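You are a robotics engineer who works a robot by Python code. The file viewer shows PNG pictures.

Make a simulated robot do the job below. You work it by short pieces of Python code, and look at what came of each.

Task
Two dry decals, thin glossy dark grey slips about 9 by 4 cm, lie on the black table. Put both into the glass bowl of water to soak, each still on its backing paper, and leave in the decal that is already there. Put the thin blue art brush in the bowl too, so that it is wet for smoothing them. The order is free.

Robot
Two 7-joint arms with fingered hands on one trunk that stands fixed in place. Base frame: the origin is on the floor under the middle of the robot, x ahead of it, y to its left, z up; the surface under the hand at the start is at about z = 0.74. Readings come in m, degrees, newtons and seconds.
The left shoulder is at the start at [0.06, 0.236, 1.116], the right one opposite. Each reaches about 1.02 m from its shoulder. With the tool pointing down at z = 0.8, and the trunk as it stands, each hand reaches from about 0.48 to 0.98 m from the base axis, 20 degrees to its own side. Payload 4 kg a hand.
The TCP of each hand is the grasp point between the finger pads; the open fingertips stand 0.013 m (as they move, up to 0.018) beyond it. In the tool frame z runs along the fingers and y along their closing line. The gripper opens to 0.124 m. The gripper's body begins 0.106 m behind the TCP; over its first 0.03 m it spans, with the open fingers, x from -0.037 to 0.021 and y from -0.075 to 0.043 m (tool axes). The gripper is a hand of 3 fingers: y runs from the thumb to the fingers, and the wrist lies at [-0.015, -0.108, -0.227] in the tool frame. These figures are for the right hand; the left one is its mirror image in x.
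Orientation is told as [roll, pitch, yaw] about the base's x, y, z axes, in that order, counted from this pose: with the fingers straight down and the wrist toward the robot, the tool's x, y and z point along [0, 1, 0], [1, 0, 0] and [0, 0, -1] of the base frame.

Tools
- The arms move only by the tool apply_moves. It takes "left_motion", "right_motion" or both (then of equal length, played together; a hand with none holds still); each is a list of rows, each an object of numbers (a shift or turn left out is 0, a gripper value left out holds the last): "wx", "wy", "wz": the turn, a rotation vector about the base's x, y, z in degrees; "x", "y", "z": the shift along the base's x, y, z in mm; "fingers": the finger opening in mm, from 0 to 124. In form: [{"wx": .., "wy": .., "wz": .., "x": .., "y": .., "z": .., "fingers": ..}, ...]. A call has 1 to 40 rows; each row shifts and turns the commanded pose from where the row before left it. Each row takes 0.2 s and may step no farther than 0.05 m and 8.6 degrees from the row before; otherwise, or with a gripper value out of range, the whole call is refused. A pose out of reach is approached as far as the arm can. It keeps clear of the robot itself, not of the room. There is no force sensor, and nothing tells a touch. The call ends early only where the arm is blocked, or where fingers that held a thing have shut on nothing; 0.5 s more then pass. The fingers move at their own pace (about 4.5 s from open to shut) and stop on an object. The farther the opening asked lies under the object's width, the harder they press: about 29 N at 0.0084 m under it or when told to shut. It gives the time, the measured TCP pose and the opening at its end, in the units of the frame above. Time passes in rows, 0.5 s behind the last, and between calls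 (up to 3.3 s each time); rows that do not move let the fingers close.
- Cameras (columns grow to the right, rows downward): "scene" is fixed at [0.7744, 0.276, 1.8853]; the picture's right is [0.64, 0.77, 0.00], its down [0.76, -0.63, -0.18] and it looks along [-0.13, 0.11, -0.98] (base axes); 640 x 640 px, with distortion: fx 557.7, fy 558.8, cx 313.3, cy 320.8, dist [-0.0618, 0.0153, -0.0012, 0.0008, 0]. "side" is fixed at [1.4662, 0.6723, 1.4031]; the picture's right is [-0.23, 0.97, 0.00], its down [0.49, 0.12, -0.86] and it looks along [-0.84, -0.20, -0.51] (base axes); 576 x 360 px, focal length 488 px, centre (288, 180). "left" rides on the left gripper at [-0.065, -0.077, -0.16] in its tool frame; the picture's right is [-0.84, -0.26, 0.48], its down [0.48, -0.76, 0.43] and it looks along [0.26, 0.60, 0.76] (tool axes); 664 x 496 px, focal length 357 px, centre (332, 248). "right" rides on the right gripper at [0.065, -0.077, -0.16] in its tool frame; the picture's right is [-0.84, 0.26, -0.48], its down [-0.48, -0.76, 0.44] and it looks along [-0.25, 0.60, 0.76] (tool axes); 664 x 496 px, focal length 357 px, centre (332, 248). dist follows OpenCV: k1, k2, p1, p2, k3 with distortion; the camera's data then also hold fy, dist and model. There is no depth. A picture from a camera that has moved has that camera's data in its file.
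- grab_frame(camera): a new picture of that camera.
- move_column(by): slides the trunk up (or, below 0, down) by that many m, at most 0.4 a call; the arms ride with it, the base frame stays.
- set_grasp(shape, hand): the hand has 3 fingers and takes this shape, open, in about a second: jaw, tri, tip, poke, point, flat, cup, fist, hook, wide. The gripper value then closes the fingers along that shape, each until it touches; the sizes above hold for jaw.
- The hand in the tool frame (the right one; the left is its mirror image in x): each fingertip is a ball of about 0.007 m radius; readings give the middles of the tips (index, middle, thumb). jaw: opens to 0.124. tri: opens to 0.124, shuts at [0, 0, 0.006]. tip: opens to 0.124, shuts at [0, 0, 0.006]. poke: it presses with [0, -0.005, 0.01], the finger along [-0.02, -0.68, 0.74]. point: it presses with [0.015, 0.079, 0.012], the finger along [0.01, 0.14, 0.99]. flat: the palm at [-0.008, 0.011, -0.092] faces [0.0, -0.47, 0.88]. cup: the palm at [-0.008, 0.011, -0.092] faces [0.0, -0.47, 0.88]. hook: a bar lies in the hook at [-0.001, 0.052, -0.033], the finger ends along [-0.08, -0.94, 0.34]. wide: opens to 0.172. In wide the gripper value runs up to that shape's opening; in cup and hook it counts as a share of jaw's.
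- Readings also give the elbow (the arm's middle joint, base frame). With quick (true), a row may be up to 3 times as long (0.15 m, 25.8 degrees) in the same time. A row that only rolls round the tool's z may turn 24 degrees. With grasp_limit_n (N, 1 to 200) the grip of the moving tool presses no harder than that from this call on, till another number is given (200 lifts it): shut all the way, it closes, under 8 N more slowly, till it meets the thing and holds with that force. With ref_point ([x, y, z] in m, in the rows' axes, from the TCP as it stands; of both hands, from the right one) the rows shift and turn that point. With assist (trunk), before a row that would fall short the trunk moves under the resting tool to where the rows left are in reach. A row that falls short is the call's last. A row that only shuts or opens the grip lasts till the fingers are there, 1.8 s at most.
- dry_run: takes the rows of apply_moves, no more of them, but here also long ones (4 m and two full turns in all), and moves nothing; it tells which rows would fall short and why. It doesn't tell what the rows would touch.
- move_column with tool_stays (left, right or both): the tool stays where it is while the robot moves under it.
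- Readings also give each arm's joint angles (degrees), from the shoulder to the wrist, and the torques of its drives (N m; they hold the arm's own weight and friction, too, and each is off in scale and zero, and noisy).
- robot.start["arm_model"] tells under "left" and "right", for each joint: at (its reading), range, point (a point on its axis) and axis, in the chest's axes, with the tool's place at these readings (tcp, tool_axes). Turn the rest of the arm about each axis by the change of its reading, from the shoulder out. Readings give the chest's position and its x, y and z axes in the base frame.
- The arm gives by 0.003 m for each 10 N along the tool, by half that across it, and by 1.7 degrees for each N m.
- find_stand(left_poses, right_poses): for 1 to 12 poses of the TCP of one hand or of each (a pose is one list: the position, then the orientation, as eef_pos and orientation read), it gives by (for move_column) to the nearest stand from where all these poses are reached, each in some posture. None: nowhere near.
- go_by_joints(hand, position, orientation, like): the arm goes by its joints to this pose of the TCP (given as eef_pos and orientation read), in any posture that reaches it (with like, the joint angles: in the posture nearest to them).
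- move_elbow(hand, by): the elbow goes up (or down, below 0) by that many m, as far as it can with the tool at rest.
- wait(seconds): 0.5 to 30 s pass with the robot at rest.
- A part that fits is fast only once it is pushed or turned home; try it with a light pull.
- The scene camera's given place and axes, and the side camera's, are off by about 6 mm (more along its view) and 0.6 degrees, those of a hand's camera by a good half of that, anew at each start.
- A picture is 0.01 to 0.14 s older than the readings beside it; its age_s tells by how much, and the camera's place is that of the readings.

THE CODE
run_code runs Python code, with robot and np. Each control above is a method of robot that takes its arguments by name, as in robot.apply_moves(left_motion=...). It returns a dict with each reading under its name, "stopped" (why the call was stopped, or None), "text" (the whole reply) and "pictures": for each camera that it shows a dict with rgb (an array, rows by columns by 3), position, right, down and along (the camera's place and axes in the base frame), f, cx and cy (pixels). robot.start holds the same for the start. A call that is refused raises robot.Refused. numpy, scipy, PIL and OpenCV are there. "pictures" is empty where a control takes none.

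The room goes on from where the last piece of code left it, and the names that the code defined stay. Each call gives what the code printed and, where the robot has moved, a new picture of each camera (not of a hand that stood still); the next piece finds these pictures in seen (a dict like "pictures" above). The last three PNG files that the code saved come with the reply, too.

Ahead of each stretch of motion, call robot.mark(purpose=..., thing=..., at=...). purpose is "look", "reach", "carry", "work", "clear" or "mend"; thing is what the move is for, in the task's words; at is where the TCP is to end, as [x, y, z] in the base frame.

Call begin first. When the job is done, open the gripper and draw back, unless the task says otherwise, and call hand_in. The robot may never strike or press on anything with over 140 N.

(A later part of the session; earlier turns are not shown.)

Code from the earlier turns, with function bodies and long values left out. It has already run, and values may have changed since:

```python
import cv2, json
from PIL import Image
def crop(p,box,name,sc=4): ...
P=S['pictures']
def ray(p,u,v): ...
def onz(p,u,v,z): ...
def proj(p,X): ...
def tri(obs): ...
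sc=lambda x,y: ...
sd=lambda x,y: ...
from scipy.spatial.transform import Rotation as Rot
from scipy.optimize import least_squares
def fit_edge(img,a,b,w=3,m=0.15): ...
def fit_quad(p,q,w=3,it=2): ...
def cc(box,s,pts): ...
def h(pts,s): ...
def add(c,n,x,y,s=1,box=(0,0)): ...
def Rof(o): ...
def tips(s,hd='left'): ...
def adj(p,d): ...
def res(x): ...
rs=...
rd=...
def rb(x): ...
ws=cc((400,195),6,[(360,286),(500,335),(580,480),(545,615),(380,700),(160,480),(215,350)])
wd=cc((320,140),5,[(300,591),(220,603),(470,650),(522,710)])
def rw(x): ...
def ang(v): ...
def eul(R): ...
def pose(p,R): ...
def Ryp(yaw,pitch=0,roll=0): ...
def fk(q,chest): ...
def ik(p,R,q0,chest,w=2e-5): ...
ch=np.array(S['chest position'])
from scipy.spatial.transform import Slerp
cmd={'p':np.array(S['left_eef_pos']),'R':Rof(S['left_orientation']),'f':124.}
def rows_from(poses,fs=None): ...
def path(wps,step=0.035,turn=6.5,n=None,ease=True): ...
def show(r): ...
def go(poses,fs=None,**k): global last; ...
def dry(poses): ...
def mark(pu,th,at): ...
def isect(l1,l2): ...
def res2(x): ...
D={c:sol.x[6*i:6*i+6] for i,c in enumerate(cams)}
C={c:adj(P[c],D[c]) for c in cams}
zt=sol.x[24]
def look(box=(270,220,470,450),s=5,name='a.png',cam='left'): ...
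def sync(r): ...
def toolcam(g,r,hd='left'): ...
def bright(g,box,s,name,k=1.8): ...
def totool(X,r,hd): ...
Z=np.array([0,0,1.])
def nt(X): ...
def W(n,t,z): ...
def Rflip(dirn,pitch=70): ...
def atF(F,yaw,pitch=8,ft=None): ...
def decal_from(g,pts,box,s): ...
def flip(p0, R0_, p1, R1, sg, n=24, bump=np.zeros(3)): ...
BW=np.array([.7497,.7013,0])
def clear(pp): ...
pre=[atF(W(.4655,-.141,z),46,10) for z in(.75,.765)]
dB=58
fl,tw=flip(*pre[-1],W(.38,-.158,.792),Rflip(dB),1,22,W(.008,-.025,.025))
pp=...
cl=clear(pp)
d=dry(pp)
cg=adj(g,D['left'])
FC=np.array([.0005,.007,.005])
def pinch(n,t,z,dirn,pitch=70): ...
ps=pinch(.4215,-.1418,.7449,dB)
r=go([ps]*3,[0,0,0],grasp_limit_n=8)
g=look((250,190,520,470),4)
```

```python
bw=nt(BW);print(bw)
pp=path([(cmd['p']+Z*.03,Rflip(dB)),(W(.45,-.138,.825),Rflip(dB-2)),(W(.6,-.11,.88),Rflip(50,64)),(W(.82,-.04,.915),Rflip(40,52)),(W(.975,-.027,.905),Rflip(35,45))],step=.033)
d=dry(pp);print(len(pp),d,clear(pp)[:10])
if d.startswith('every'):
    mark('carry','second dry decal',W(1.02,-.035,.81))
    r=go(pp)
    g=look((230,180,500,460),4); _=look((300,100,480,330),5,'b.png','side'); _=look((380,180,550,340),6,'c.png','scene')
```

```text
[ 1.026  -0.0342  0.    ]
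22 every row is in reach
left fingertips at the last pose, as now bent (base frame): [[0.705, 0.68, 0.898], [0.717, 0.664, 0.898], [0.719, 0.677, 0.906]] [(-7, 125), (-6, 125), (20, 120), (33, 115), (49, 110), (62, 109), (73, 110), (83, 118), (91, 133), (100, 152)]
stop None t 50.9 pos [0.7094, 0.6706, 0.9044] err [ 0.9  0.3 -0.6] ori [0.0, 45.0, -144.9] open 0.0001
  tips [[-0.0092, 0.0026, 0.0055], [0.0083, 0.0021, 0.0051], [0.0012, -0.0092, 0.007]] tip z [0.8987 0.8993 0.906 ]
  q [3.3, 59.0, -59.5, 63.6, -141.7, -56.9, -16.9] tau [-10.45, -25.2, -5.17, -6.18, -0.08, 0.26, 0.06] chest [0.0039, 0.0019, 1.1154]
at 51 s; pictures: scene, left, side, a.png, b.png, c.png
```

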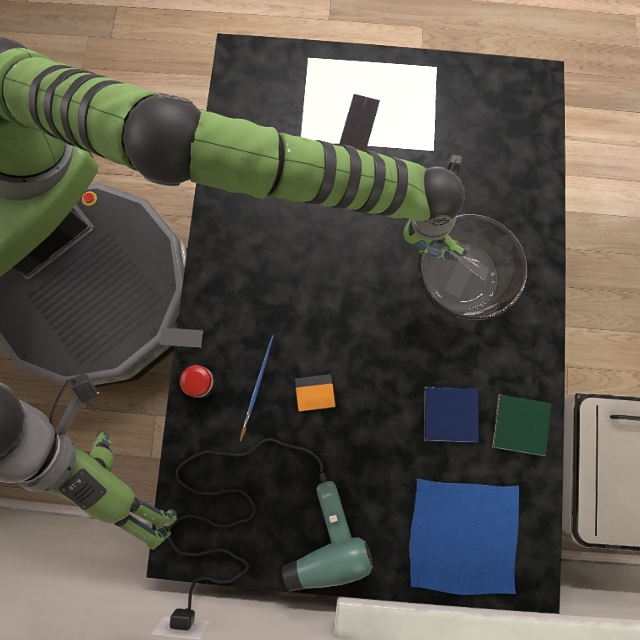

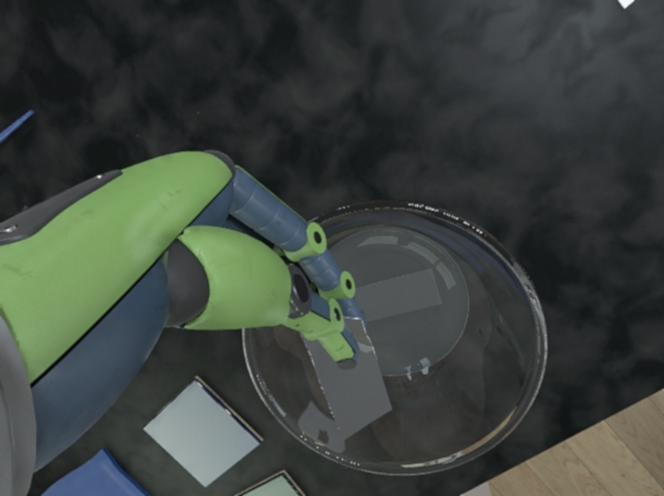

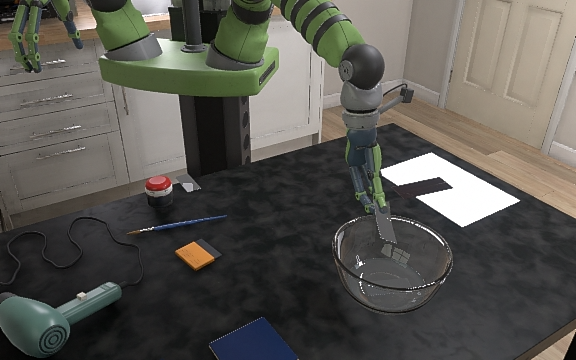

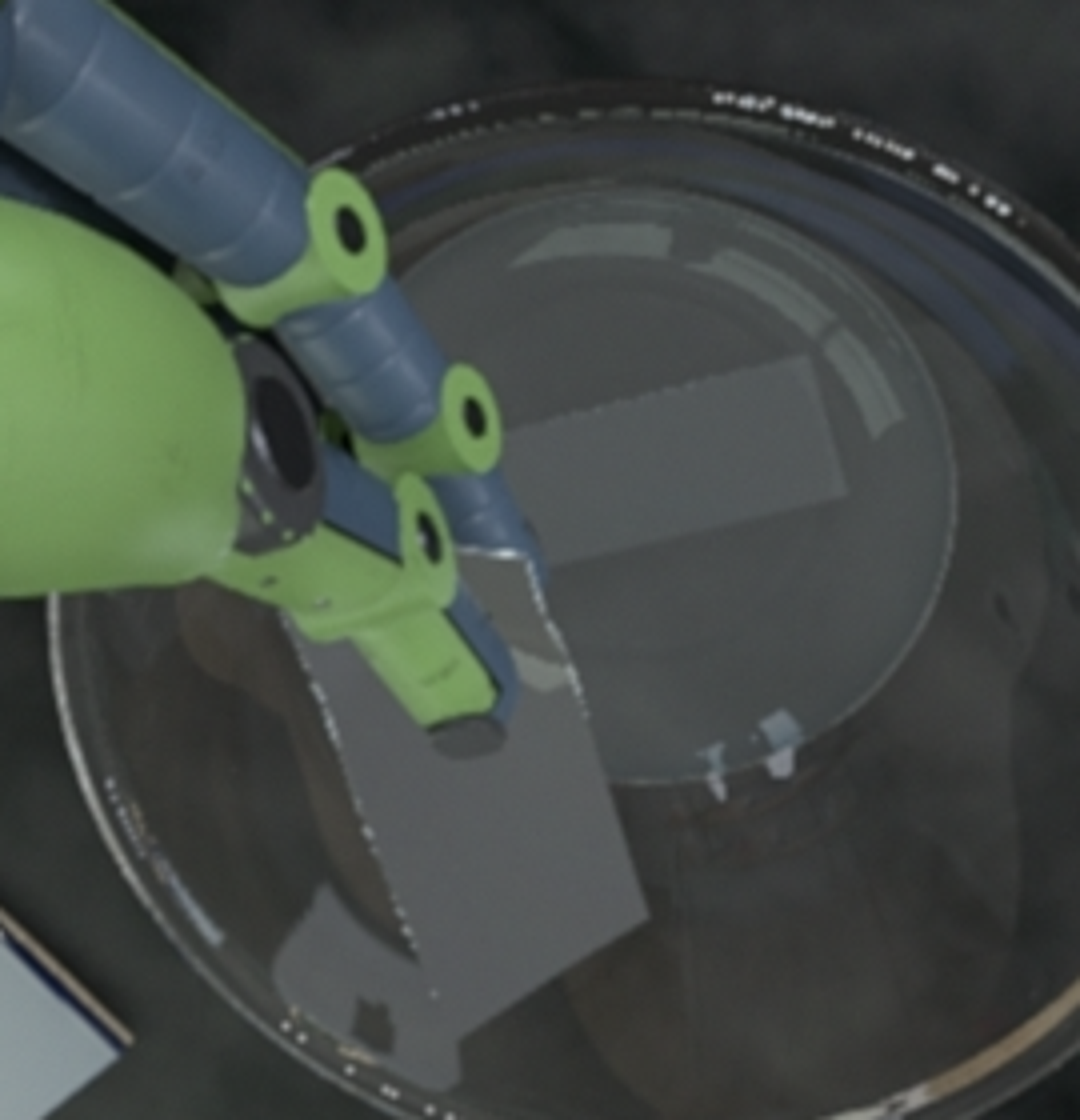

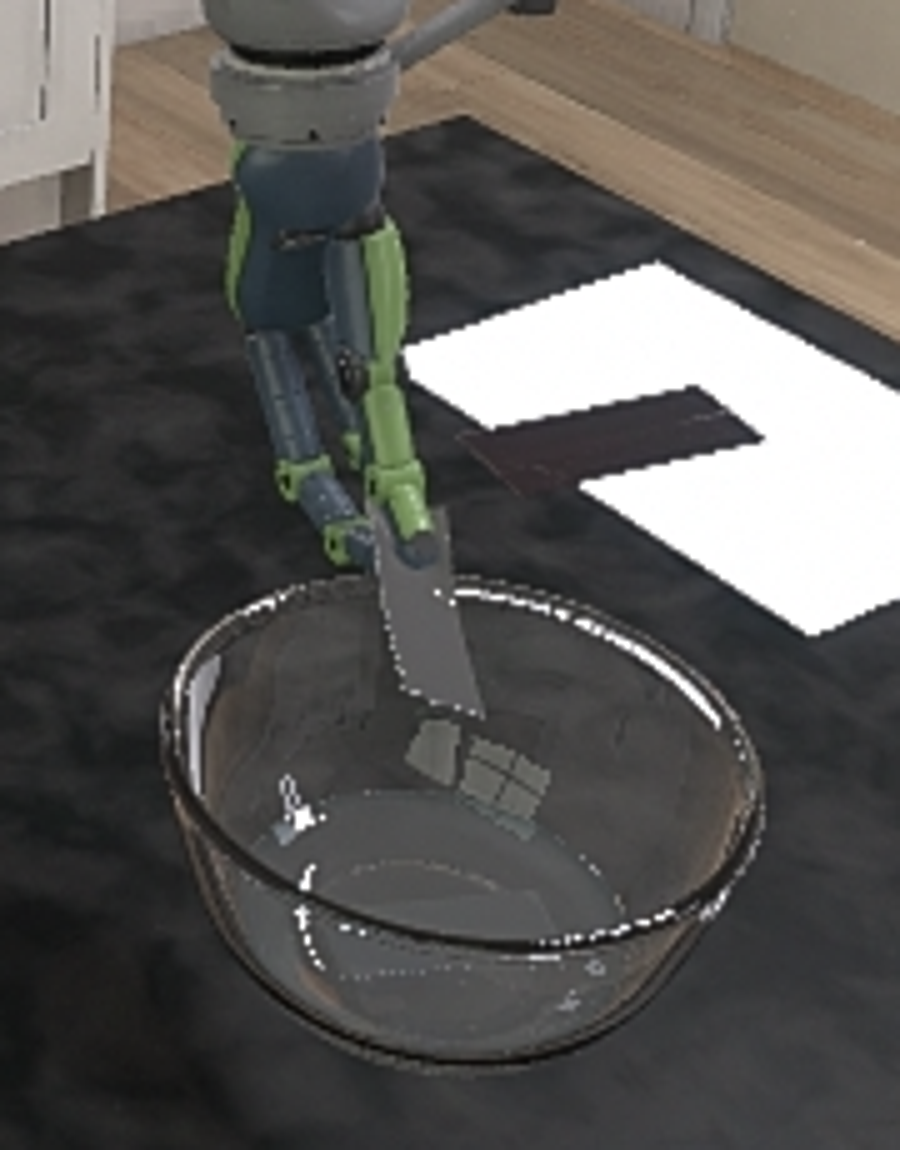

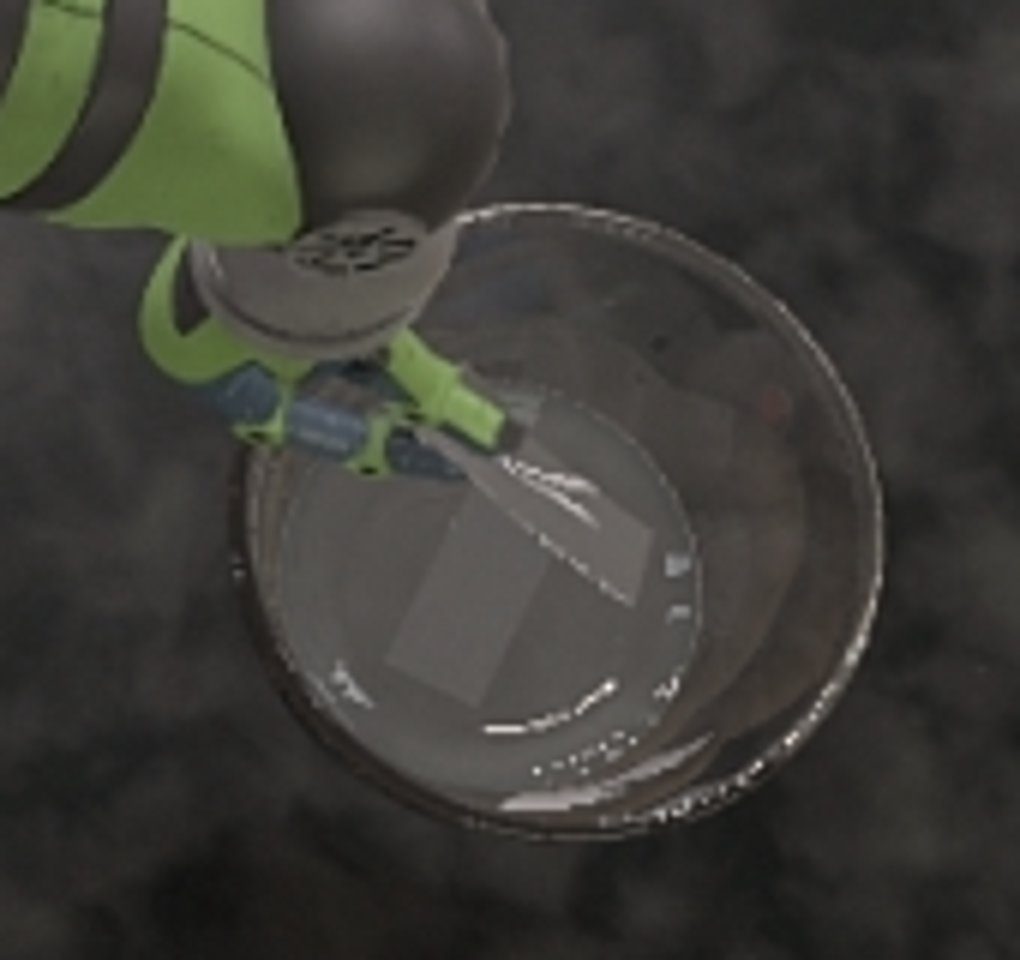

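```python
cg=adj(g,D['left']); L=lambda x,y:(cg,*cc((230,180),4,[(x,y)])[0]); SD=lambda x,y:(C['side'],*cc((300,100),5,[(x,y)])[0]); SC=lambda x,y:(C['scene'],*cc((380,180),6,[(x,y)])[0])
KK={}
for nm,o in [('tip1',[L(650,916),SD(485,718),SC(652,530)]),('tip2',[L(455,1045),SD(402,688),SC(633,603)]),('midPIP',[SD(286,484),SC(255,434)]),('midDIP',[SD(335,546),SC(368,468)]),('ixPIP',[L(350,230),SD(385,435)]),
  ('old1',[L(808,352),(C['scene'],*cc((400,195),6,[(374,358)])[0])]),('old2',[L(848,493),(C['scene'],*cc((400,195),6,[(463,403)])[0]),SD(538,890)])]:
    X,e=tri(o);KK[nm]=X;print(nm,nt(X),totool(X,r,'left'),e)
rl=[(243,335),(262,395),(300,440),(350,464),(410,471),(470,455),(520,410),(544,345),(530,285),(495,243),(450,215),(390,204),(330,214)]
def rb2(x): return [np.linalg.norm(onz(c,*u,x[2])[:2]-x[:2])-x[3] for c,pts in((C['scene'],rs),(C['side'],rd),(cg,rl)) for u in pts]
b=least_squares(rb2,[.73,.68,.83,.1]);print('rim',b.x,np.std(b.fun))
wl=cc((230,180),4,[(420,262),(620,185),(800,240),(920,370),(955,500),(910,650),(800,745),(650,783)])
def rw2(x): return [np.linalg.norm(onz(c,*u,x[2])[:2]-x[:2])-x[3] for c,pts in((C['scene'],ws),(C['side'],wd),(cg,wl)) for u in pts]
w=least_squares(rw2,[.73,.68,.77,.07]);print('water',w.x,np.std(w.fun))
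BW=np.r_[b.x[:2],0];bw=nt(BW)
zo=KK['old2'][2]
OLD=np.array([nt(onz(C['scene'],*u,zo)) for u in cc((400,195),6,[(374,358),(463,403),(357,618),(266,572)])]);print(OLD-bw)
im=cv2.resize(P['side']['rgb'][190:330,310:480],None,fx=6,fy=6,interpolation=cv2.INTER_CUBIC)
for z_,r_ in [(.744,.05),(.76,.074),(.78,.085),(.80,.093),(.82,.098),(.844,.101)]:
    for a in np.linspace(0,6.283,70):
        u=(proj(C['side'],BW+[r_*np.cos(a),r_*np.sin(a),z_])+.5-[310,190])*6; cv2.circle(im,(int(u[0]),int(u[1])),2,(255,60,60),-1)
Image.fromarray(im).save('a.png')
```

```text
tip1 [ 1.0472 -0.0468  0.8766] [ 0.0068 -0.0324  0.0718] [0.0013, 0.0008, 0.0011]
tip2 [ 1.0366 -0.0766  0.8947] [ 0.038  -0.0414  0.0552] [0.0017, 0.0015, 0.0014]
midPIP [ 0.9166 -0.0326  0.8951] [ 0.0153  0.0472 -0.0341] [0.0001, 0.0001]
midDIP [ 0.9532 -0.0384  0.8898] [ 0.0147  0.0247 -0.0041] [0.0001, 0.0001]
ixPIP [0.9332 0.0012 0.9148] [-0.0209  0.0259 -0.0405] [0.0011, 0.0011]
old1 [1.0272 0.0173 0.751 ] [-0.0529  0.0781  0.1388] [0.0007, 0.0007]
old2 [ 1.0498 -0.0001  0.7744] [-0.0396  0.0437  0.1402] [0.0067, 0.0045, 0.0052]
rim [0.7506 0.6999 0.8451 0.1041] 0.0012633704366428052
water [0.7507 0.7002 0.7618 0.0735] 0.0012566943981071146
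[[-0.005   0.0453  0.7744]
 [ 0.0265  0.0319  0.7744]
 [-0.0072 -0.0474  0.7744]
 [-0.0391 -0.0341  0.7744]]
at 51 s; pictures: a.png
```

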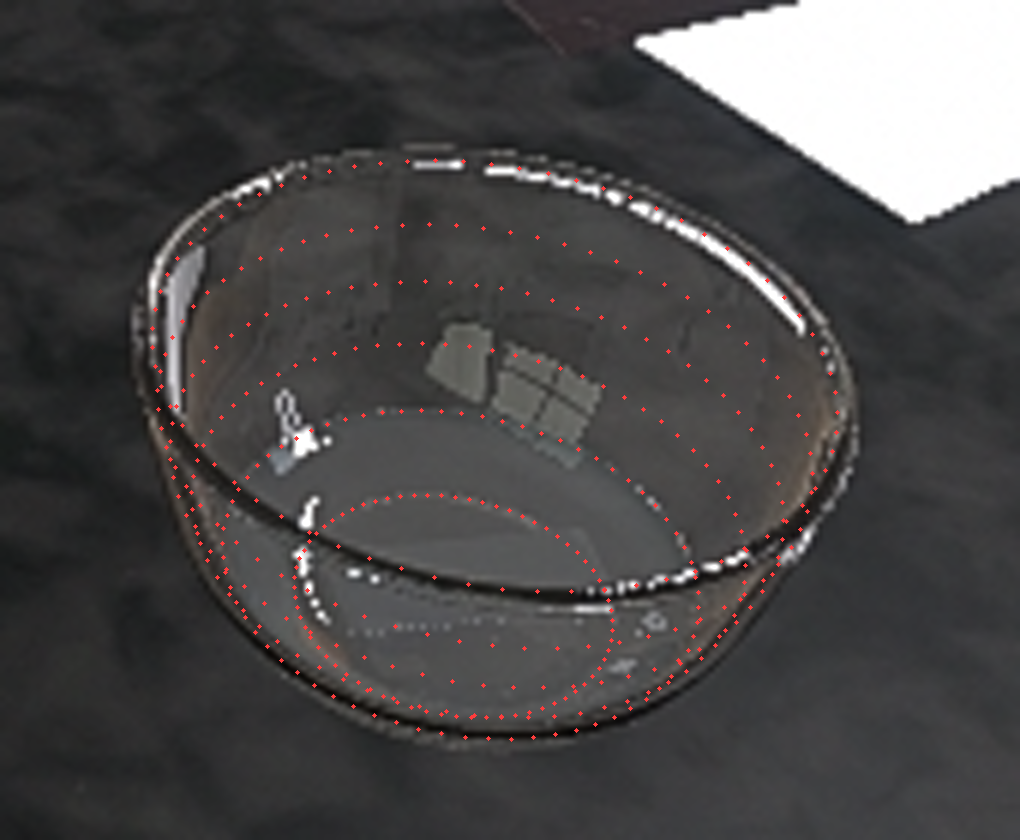

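```python
prof=np.array([[0,.744],[.05,.744],[.064,.75],[.074,.761],[.081,.78],[.088,.80],[.094,.82],[.100,.845],[.104,.849],[.108,.845]])
pf=np.vstack([np.linspace(prof[i],prof[i+1],20) for i in range(len(prof)-1)])
def dbowl(X):
    X=np.atleast_2d(X);rz=np.c_[np.linalg.norm(X[:,:2]-BW[:2],axis=1),X[:,2]]
    d=np.linalg.norm(rz[:,None]-pf[None],axis=2).min(1)
    out=(rz[:,1]<.845)&(rz[:,0]>np.interp(rz[:,1],prof[1:8,1],prof[1:8,0]))
    return np.where(out,-d,d)
def hand_pts(op):
    k=op/2
    segs=[((.008,.005+k,.005),(.008,.026+.8*k,-.005),.009),((.008,.026+.8*k,-.005),(.008,.048+.6*k,-.034),.011),((.008,.048+.6*k,-.034),(.014,.034,-.092),.012),((.012,.03,-.095),(.01,.0,-.15),.02),
          ((-.008,.005+k,.005),(-.012,.028+k,-.04),.011),((-.012,.028+k,-.04),(-.012,.034,-.092),.012),((0,-.008-k,.007),(0,-.0-.6*k,-.055),.011),((0,-.6*k,-.055),(0,-.03,-.11),.02),((0,-.03,-.12),(.015,-.108,-.227),.042),((-.07,-.08,-.165),(-.07,-.09,-.17),.03)]
    Pn=np.vstack([np.linspace(a,b,8) for a,b,_ in segs]);Rn=np.concatenate([[c]*8 for *_,c in segs]);return Pn,Rn
def hclear(p_,R_,op):
    Pn,Rn=hand_pts(op);return round(1000*(dbowl(p_+Pn@R_.T)-Rn).min())
DT=np.array([totool(KK[k],r,'left') for k in('tip1','tip2')])
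qn=np.array(r['left_joint angles'])
for dirn,pit,rol in [(35,45,0),(35,40,0),(35,36,0),(45,40,10),(55,38,15),(65,35,20),(75,30,25)]:
    dv=np.array([np.cos(np.radians(dirn)),np.sin(np.radians(dirn)),0])
    R_=Rot.from_rotvec(dv*np.radians(rol)).as_matrix()@Rflip(dirn,pit)
    for sg in ([1] if rol==0 else [1,-1]):
        R_=Rot.from_rotvec(dv*np.radians(sg*rol)).as_matrix()@Rflip(dirn,pit)
        p_=BW-dv*.002+Z*.805; q,e=ik(p_,R_,qn,ch); K=p_+DT@R_.T
        print(dirn,pit,sg*rol,q.round(0),round(e,3),hclear(p_,R_,0),hclear(p_,R_,.018),(dbowl(K)*1000).round(),K[:,2])
```

```text
35 45 0 [  17.   74.  -56.   40. -139.  -60.  -11.] 0.0 -9 -9 [8. 9.] [0.7772 0.7953]
35 40 0 [  24.   78.  -57.   22. -140.  -73.   -5.] 0.0 -1 -1 [8. 8.] [0.7708 0.7894]
35 36 0 [  28.   81.  -57.   12. -140.  -80.   -2.] 0.009 6 6 [9. 8.] [0.766  0.7847]
45 40 10 [  24.   83.  -63.   12. -145.  -78.   13.] 0.008 -4 -4 [8. 8.] [0.7702 0.783 ]
45 40 -10 [  24.   75.  -52.   28. -134.  -70.   -1.] 0.0 0 0 [ 8. 10.] [0.7726 0.7962]
55 38 15 [  23.   84.  -65.   12. -147.  -79.   24.] 0.027 -4 -4 [8. 8.] [0.7679 0.7778]
55 38 -15 [  25.   75.  -50.   28. -131.  -69.    6.] 0.0 1 1 [ 8. 10.] [0.7714 0.7975]
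65 35 20 [  22.   84.  -65.   12. -148.  -82.   33.] 0.052 -2 -2 [8. 8.] [0.7649 0.7719]
65 35 -20 [  26.   73.  -48.   31. -127.  -67.   12.] 0.0 3 3 [ 8. 10.] [0.7696 0.7978]
75 30 25 [  23.   84.  -61.   12. -149.  -85.   41.] 0.082 2 2 [8. 8.] [0.7605 0.7644]
75 30 -25 [  27.   72.  -46.   32. -123.  -66.   16.] 0.0 6 6 [ 8. 10.] [0.7662 0.7965]
at 51 s; pictures: none, as the robot has not moved
```

```python
def Rdel(dirn,pit,rol):
    dv=np.array([np.cos(np.radians(dirn)),np.sin(np.radians(dirn)),0]);return Rot.from_rotvec(dv*np.radians(rol)).as_matrix()@Rflip(dirn,pit),dv
for dirn,pit,rol in [(35,42,0),(35,40,0),(45,38,-8),(55,35,-14)]:
  R_,dv=Rdel(dirn,pit,rol)
  for off,z in [(-.002,.815),(-.006,.82),(-.01,.825),(-.012,.83)]:
    p_=BW+dv*off+Z*z; q,e=ik(p_,R_,qn,ch); K=p_+DT@R_.T; Pn,Rn=hand_pts(.018)
    print(dirn,pit,rol,off,z,q[3].round(0),round(e,3),hclear(p_,R_,0),hclear(p_,R_,.018),np.argmin(dbowl(p_+Pn@R_.T)-Rn)//8,(dbowl(K)*1000).round(),K[:,2])
```

```text
35 42 0 -0.002 0.815 32.0 0.0 3 3 3 [11. 12.] [0.7833 0.8017]
35 42 0 -0.006 0.82 35.0 0.0 3 2 2 [17. 17.] [0.7883 0.8067]
35 42 0 -0.01 0.825 38.0 0.0 3 1 2 [22. 21.] [0.7933 0.8117]
35 42 0 -0.012 0.83 40.0 0.0 3 1 2 [25. 25.] [0.7983 0.8167]
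35 40 0 -0.002 0.815 23.0 0.0 6 6 3 [11. 12.] [0.7808 0.7994]
35 40 0 -0.006 0.82 29.0 0.0 6 4 2 [17. 17.] [0.7858 0.8044]
35 40 0 -0.01 0.825 32.0 0.0 4 2 2 [22. 21.] [0.7908 0.8094]
35 40 0 -0.012 0.83 34.0 0.0 5 3 2 [26. 24.] [0.7958 0.8144]
45 38 -8 -0.002 0.815 13.0 0.001 11 9 2 [11. 12.] [0.7797 0.8025]
45 38 -8 -0.006 0.82 22.0 0.0 9 7 2 [17. 17.] [0.7847 0.8075]
45 38 -8 -0.01 0.825 27.0 0.0 7 5 2 [22. 21.] [0.7897 0.8125]
45 38 -8 -0.012 0.83 30.0 0.0 8 5 2 [26. 24.] [0.7947 0.8175]
55 35 -14 -0.002 0.815 12.0 0.003 13 11 5 [12. 12.] [0.7776 0.8034]
55 35 -14 -0.006 0.82 15.0 0.0 12 10 2 [17. 17.] [0.7826 0.8084]
55 35 -14 -0.01 0.825 24.0 0.0 11 8 2 [22. 21.] [0.7876 0.8134]
55 35 -14 -0.012 0.83 26.0 0.0 11 7 2 [26. 24.] [0.7926 0.8184]
at 51 s; pictures: none, as the robot has not moved
```

```python
for dirn,pit,rol in [(15,36,12),(5,33,17),(-5,30,20),(-15,28,22),(-25,28,20),(-25,22,25)]:
  R_,dv=Rdel(dirn,pit,rol); best=None
  for ox in np.arange(-.02,.021,.004):
   for oy in np.arange(-.02,.021,.004):
    p_=BW+[ox,oy,.812];K=p_+DT@R_.T
    cen=(p_*.58+K.mean(0)*.42-BW)[:2]
    s=min(hclear(p_,R_,.018),hclear(p_,R_,0),14)-max(0,np.linalg.norm(cen)*1000-18)
    if best is None or s>best[0]: best=(s,p_,cen)
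  s,p_,cen=best;q,e=ik(p_,R_,qn,ch);K=p_+DT@R_.T
  print(dirn,pit,rol,p_-BW,cen,q.round(0),round(e,3),hclear(p_,R_,0),hclear(p_,R_,.018),(dbowl(K)*1000).round(),K[:,2])
```

```text
15 36 12 [-0.012  0.008  0.812] [0.017  0.0089] [  19.   78.  -61.   29. -148.  -70.  -23.] 0.0 3 2 [17. 21.] [0.7724 0.7843]
5 33 17 [-0.004  0.008  0.812] [0.0238 0.0055] [  19.   79.  -63.   27. -151.  -69.  -29.] 0.0 9 9 [12. 14.] [0.7693 0.7782]
-5 30 20 [-0.004  0.008  0.812] [0.0223 0.0021] [  16.   78.  -63.   33. -154.  -64.  -38.] 0.0 11 10 [13. 16.] [0.7665 0.7736]
-15 28 22 [-0.004  0.008  0.812] [ 0.0206 -0.0013] [  13.   76.  -62.   40. -157.  -57.  -47.] 0.0 11 10 [13. 17.] [0.7648 0.7706]
-25 28 20 [0.    0.008 0.812] [ 0.0224 -0.006 ] [  15.   75.  -59.   40. -157.  -54.  -59.] 0.0 14 13 [12. 15.] [0.7644 0.7715]
-25 22 25 [-0.004  0.008  0.812] [ 0.0179 -0.0028] [  11.   77.  -63.   42. -161.  -53.  -52.] 0.0 15 11 [13. 17.] [0.7598 0.7636]
at 51 s; pictures: none, as the robot has not moved
```

```python
RD,dvD=Rdel(-12,27,21); pD=BW+[-.005,.008,.810]
Rm=Slerp([0,1],Rot.from_matrix([cmd['R'],RD]))(.8).as_matrix()
pp=path([(BW+[-.012,.002,.865],Rm),(pD,RD)],step=.02,turn=6)
cl=[hclear(*x,0) for x in pp];d=dry(pp);print(len(pp),cl,d)
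if d.startswith('every') and min(cl)>7:
    mark('carry','second dry decal',pD)
    r=go(pp)
    g=look((200,150,560,496),3); _=look((300,150,480,330),5,'b.png','side')
```

```text
12 [34, 34, 33, 31, 29, 28, 26, 24, 21, 17, 13, 11] every row is in reach
left fingertips at the last pose, as now bent (base frame): [[0.749, 0.718, 0.806], [0.746, 0.701, 0.801], [0.757, 0.705, 0.807]]
stop None t 53.7 pos [0.7474, 0.7082, 0.8097] err [ 1.8  0.3 -0.3] ori [-23.6, 24.9, 157.6] open 0.0001
  tips [[-0.0086, 0.0022, 0.0061], [0.0083, 0.0021, 0.0051], [0.0012, -0.0092, 0.007]] tip z [0.8068 0.8016 0.8073]
  q [12.9, 81.4, -76.4, 35.5, -142.3, -63.6, -47.3] tau [-11.45, -28.71, -5.66, -4.18, -0.51, 0.24, 0.09] chest [0.0041, 0.0021, 1.1153]
at 54 s; pictures: scene, left, side, a.png, b.png
```

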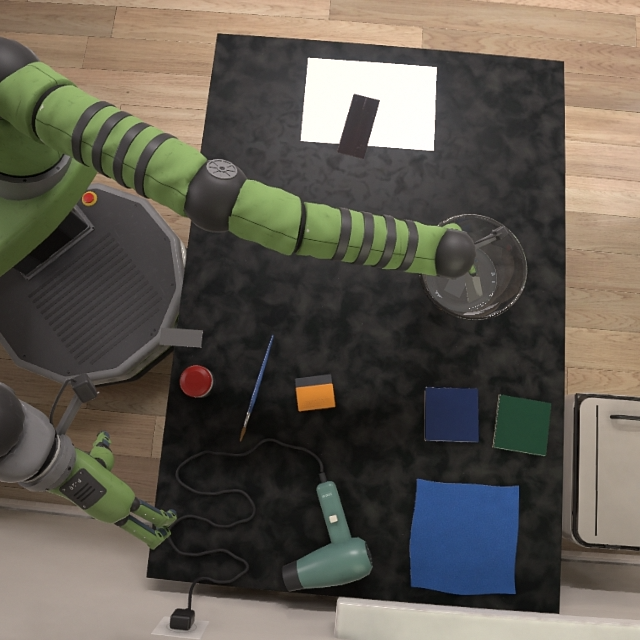

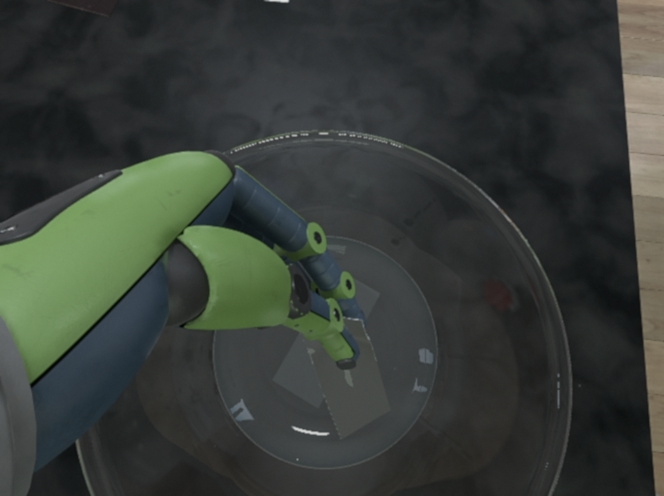

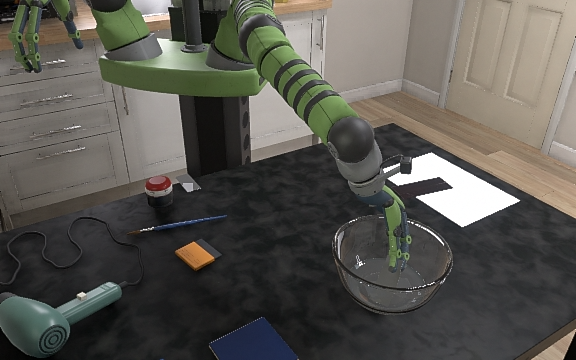

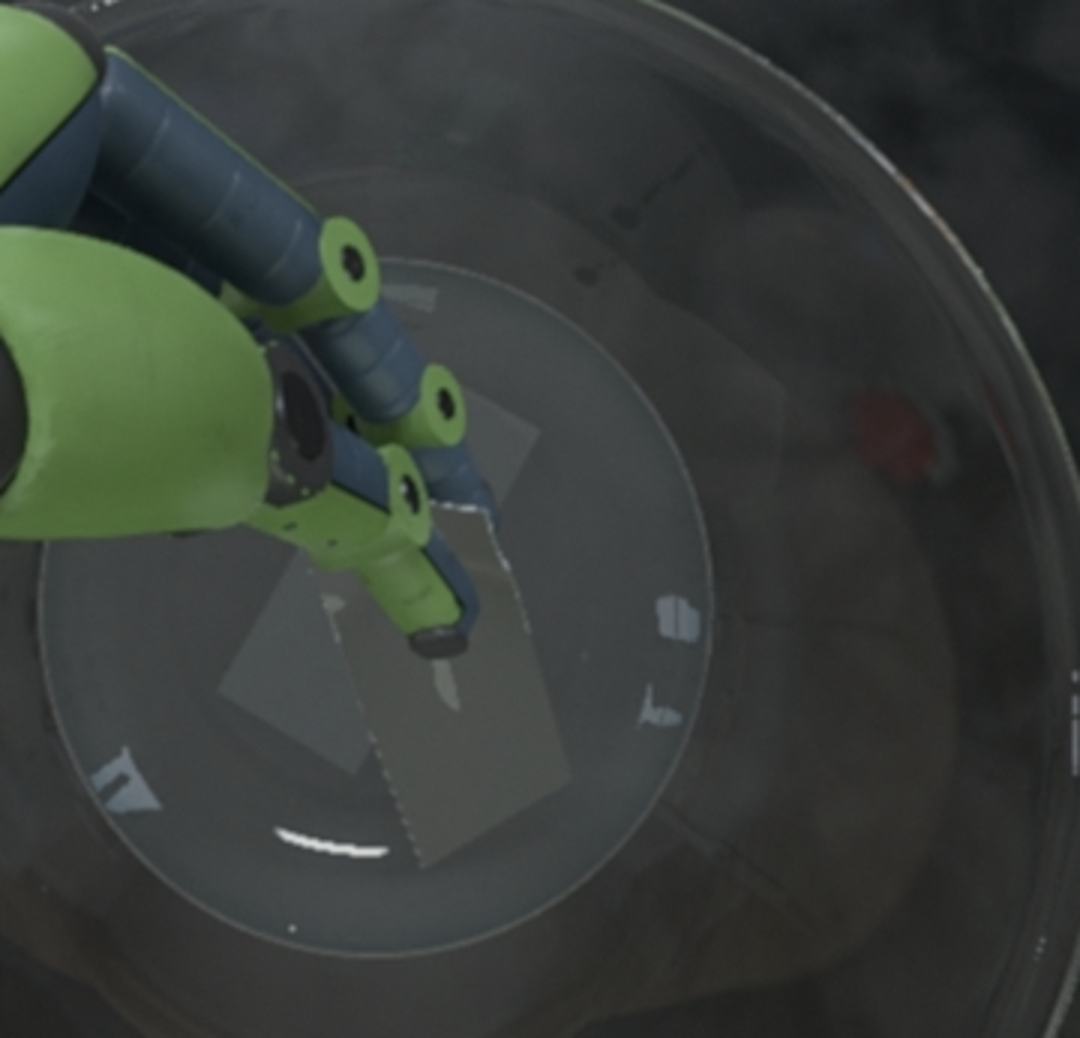

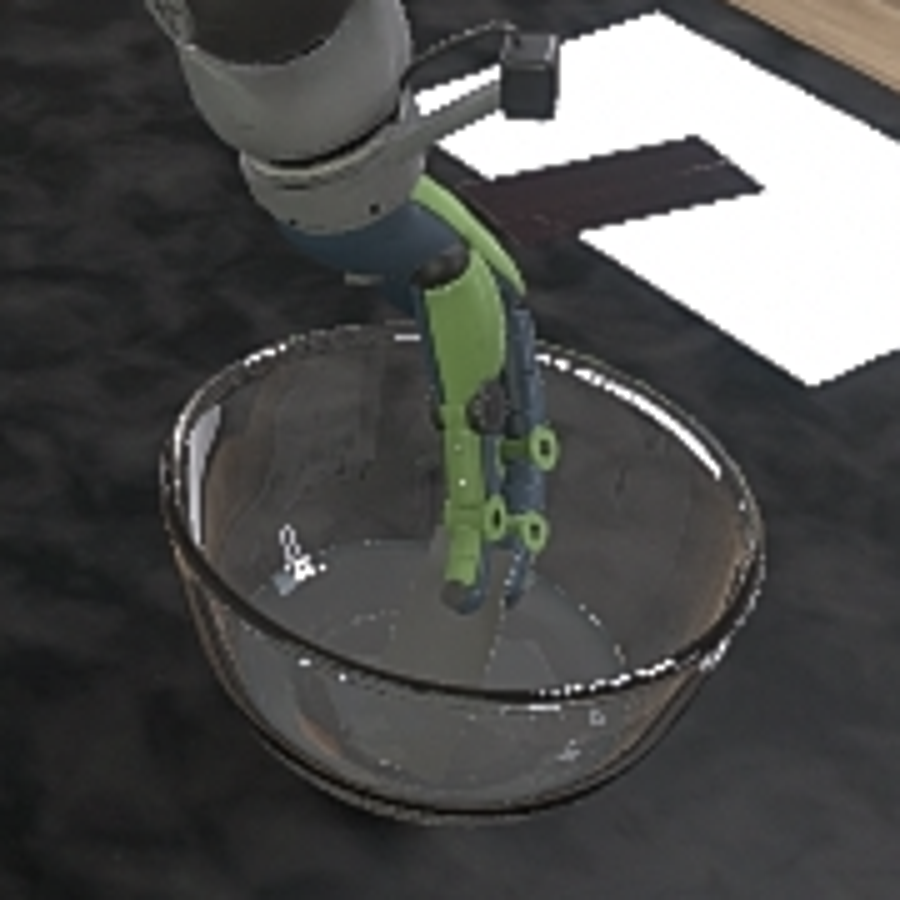

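```python
mark('clear','second dry decal',pD+Z*.1)
r=go([(pD,RD)],[22])
g=look((200,150,560,496),3); _=look((300,150,480,330),5,'b.png','side')
```

```text
stop None t 54.7 pos [0.7477, 0.708, 0.8099] err [ 2.1  0.1 -0.1] ori [-23.6, 24.9, 157.6] open 0.0233
  tips [[-0.0081, 0.0176, 0.0047], [0.0093, 0.0184, 0.0045], [0.0004, -0.0187, 0.0085]] tip z [0.8015 0.795  0.8106]
  q [12.9, 81.4, -76.4, 35.5, -142.3, -63.7, -47.2] tau [-11.01, -28.85, -5.65, -4.11, -0.43, 0.33, 0.07] chest [0.0041, 0.0021, 1.1153]
at 55 s; pictures: scene, left, side, a.png, b.png
```

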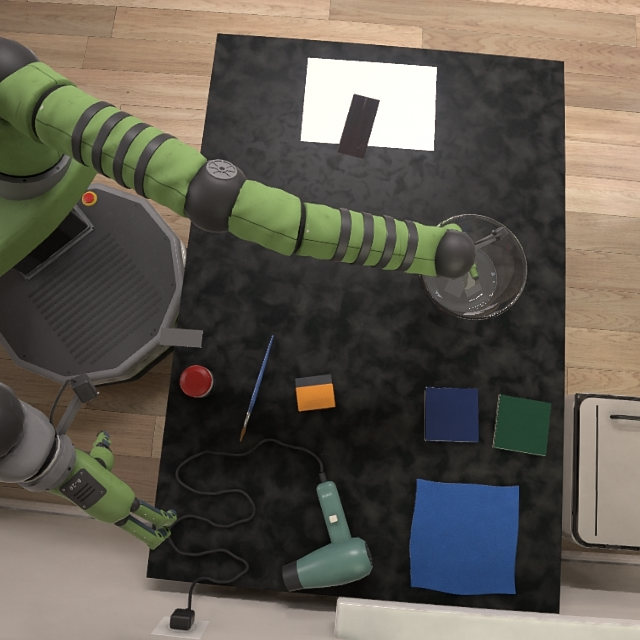

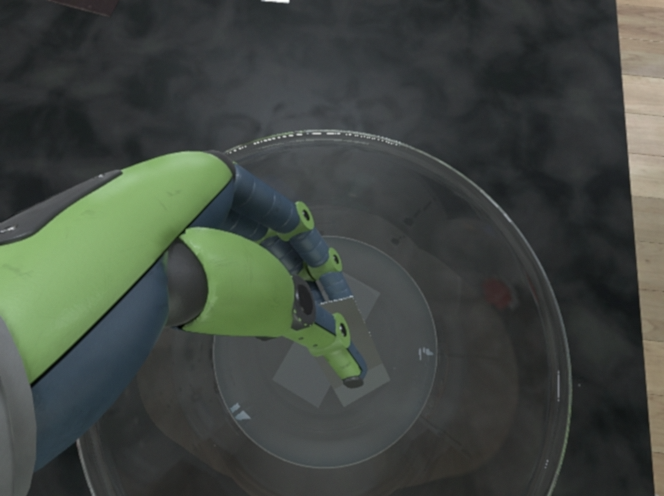

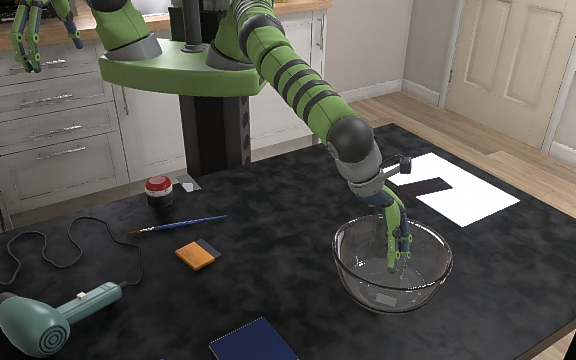

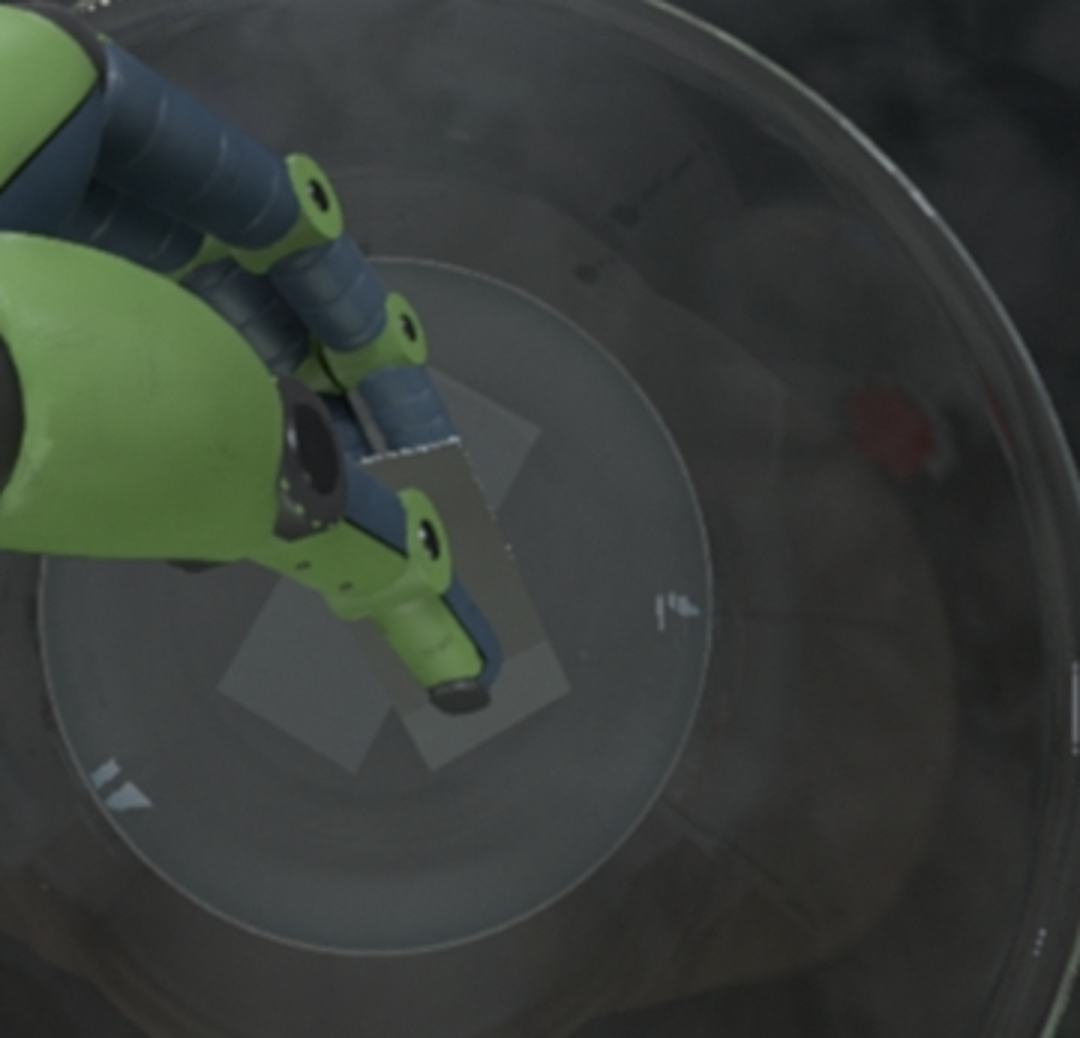

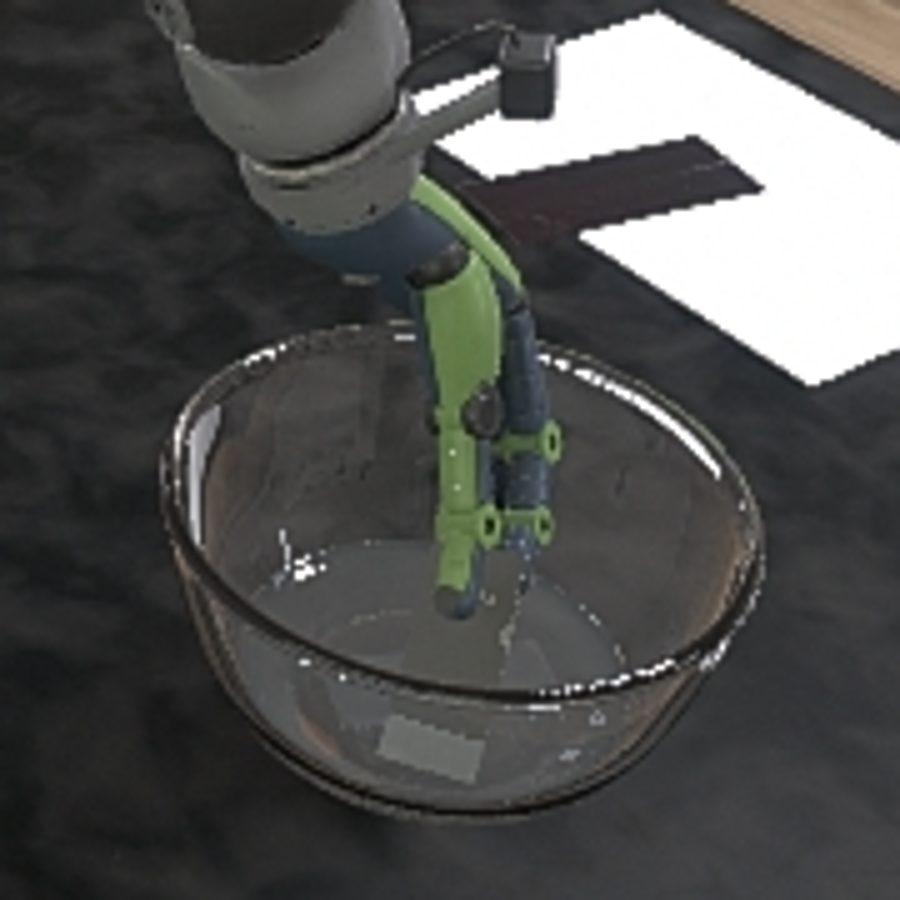

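```python
K=pD+DT@RD.T; uD=K.mean(0)-pD; uD[2]=0; uD/=np.linalg.norm(uD); print(ang(uD))
R2=Rdel(-12,23,21)[0]
pp=path([(pD-uD*.008+Z*.014,R2),(pD-uD*.016+Z*.035,R2),(pD-uD*.026+W(-.01,0,.095),Rdel(0,30,16)[0])],step=.016)
cl=[hclear(*x,.024) for x in pp];d=dry(pp);print(len(pp),cl,d)
if d.startswith('every') and min(cl)>=5:
    r=go(pp)
    g=look((200,200,560,496),3); _=look((300,150,480,330),5,'b.png','side')
```

```text
-18.146184272535862
9 [7, 5, 3, 4, 10, 19, 29, 37, 40] every row is in reach
left fingertips at the last pose, as now bent (base frame): [[0.702, 0.72, 0.893], [0.701, 0.704, 0.888], [0.735, 0.708, 0.906]]
at 55 s; pictures: scene, side
```

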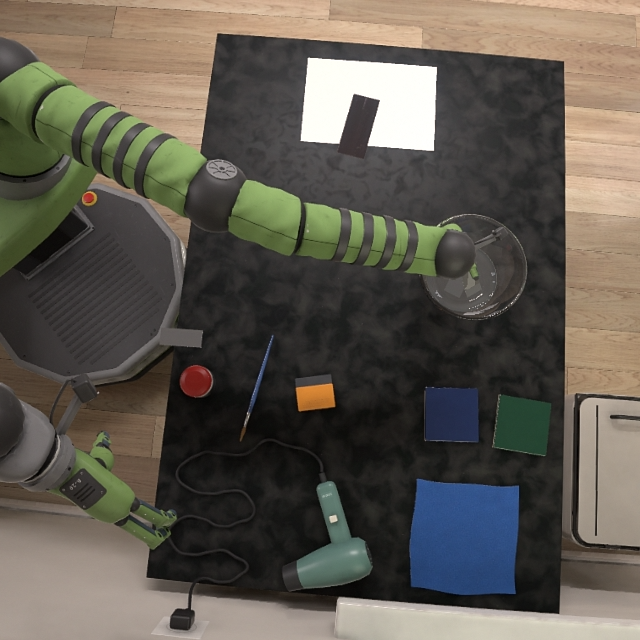

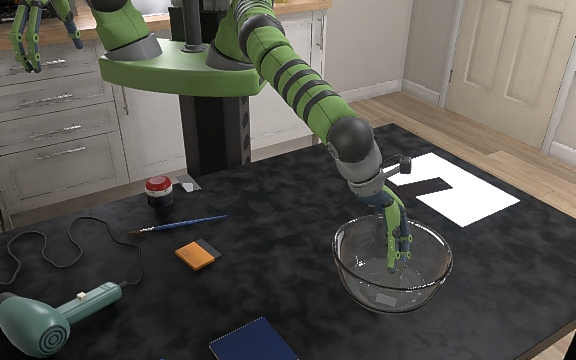

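```python
R2=Rdel(-12,21,22)[0]
pp=path([(pD-uD*.004+Z*.014,R2),(pD-uD*.010+Z*.035,R2),(pD-uD*.022+W(-.01,0,.095),Rdel(0,30,16)[0])],step=.016)
cl=[hclear(*x,.024) for x in pp];d=dry(pp);print(len(pp),cl,d)
if d.startswith('every') and min(cl)>=6:
    r=go(pp)
    g=look((200,200,560,496),3); _=look((300,150,480,330),5,'b.png','side')
```

```text
9 [8, 10, 9, 10, 15, 23, 33, 39, 42] every row is in reach
left fingertips at the last pose, as now bent (base frame): [[0.705, 0.719, 0.893], [0.705, 0.703, 0.888], [0.739, 0.707, 0.906]]
stop None t 56.9 pos [0.7185, 0.7077, 0.9042] err [ 0.9  0.  -0.8] ori [-18.8, 28.7, 170.7] open 0.0231
  tips [[-0.0081, 0.0176, 0.0047], [0.0095, 0.0181, 0.0049], [0.0004, -0.0187, 0.0085]] tip z [0.8941 0.8888 0.906 ]
  q [8.0, 73.5, -81.0, 43.0, -137.0, -72.8, -45.4] tau [-10.83, -27.9, -6.03, -4.45, -0.32, 0.2, 0.09] chest [0.004, 0.002, 1.1154]
at 57 s; pictures: scene, left, side, a.png, b.png
```

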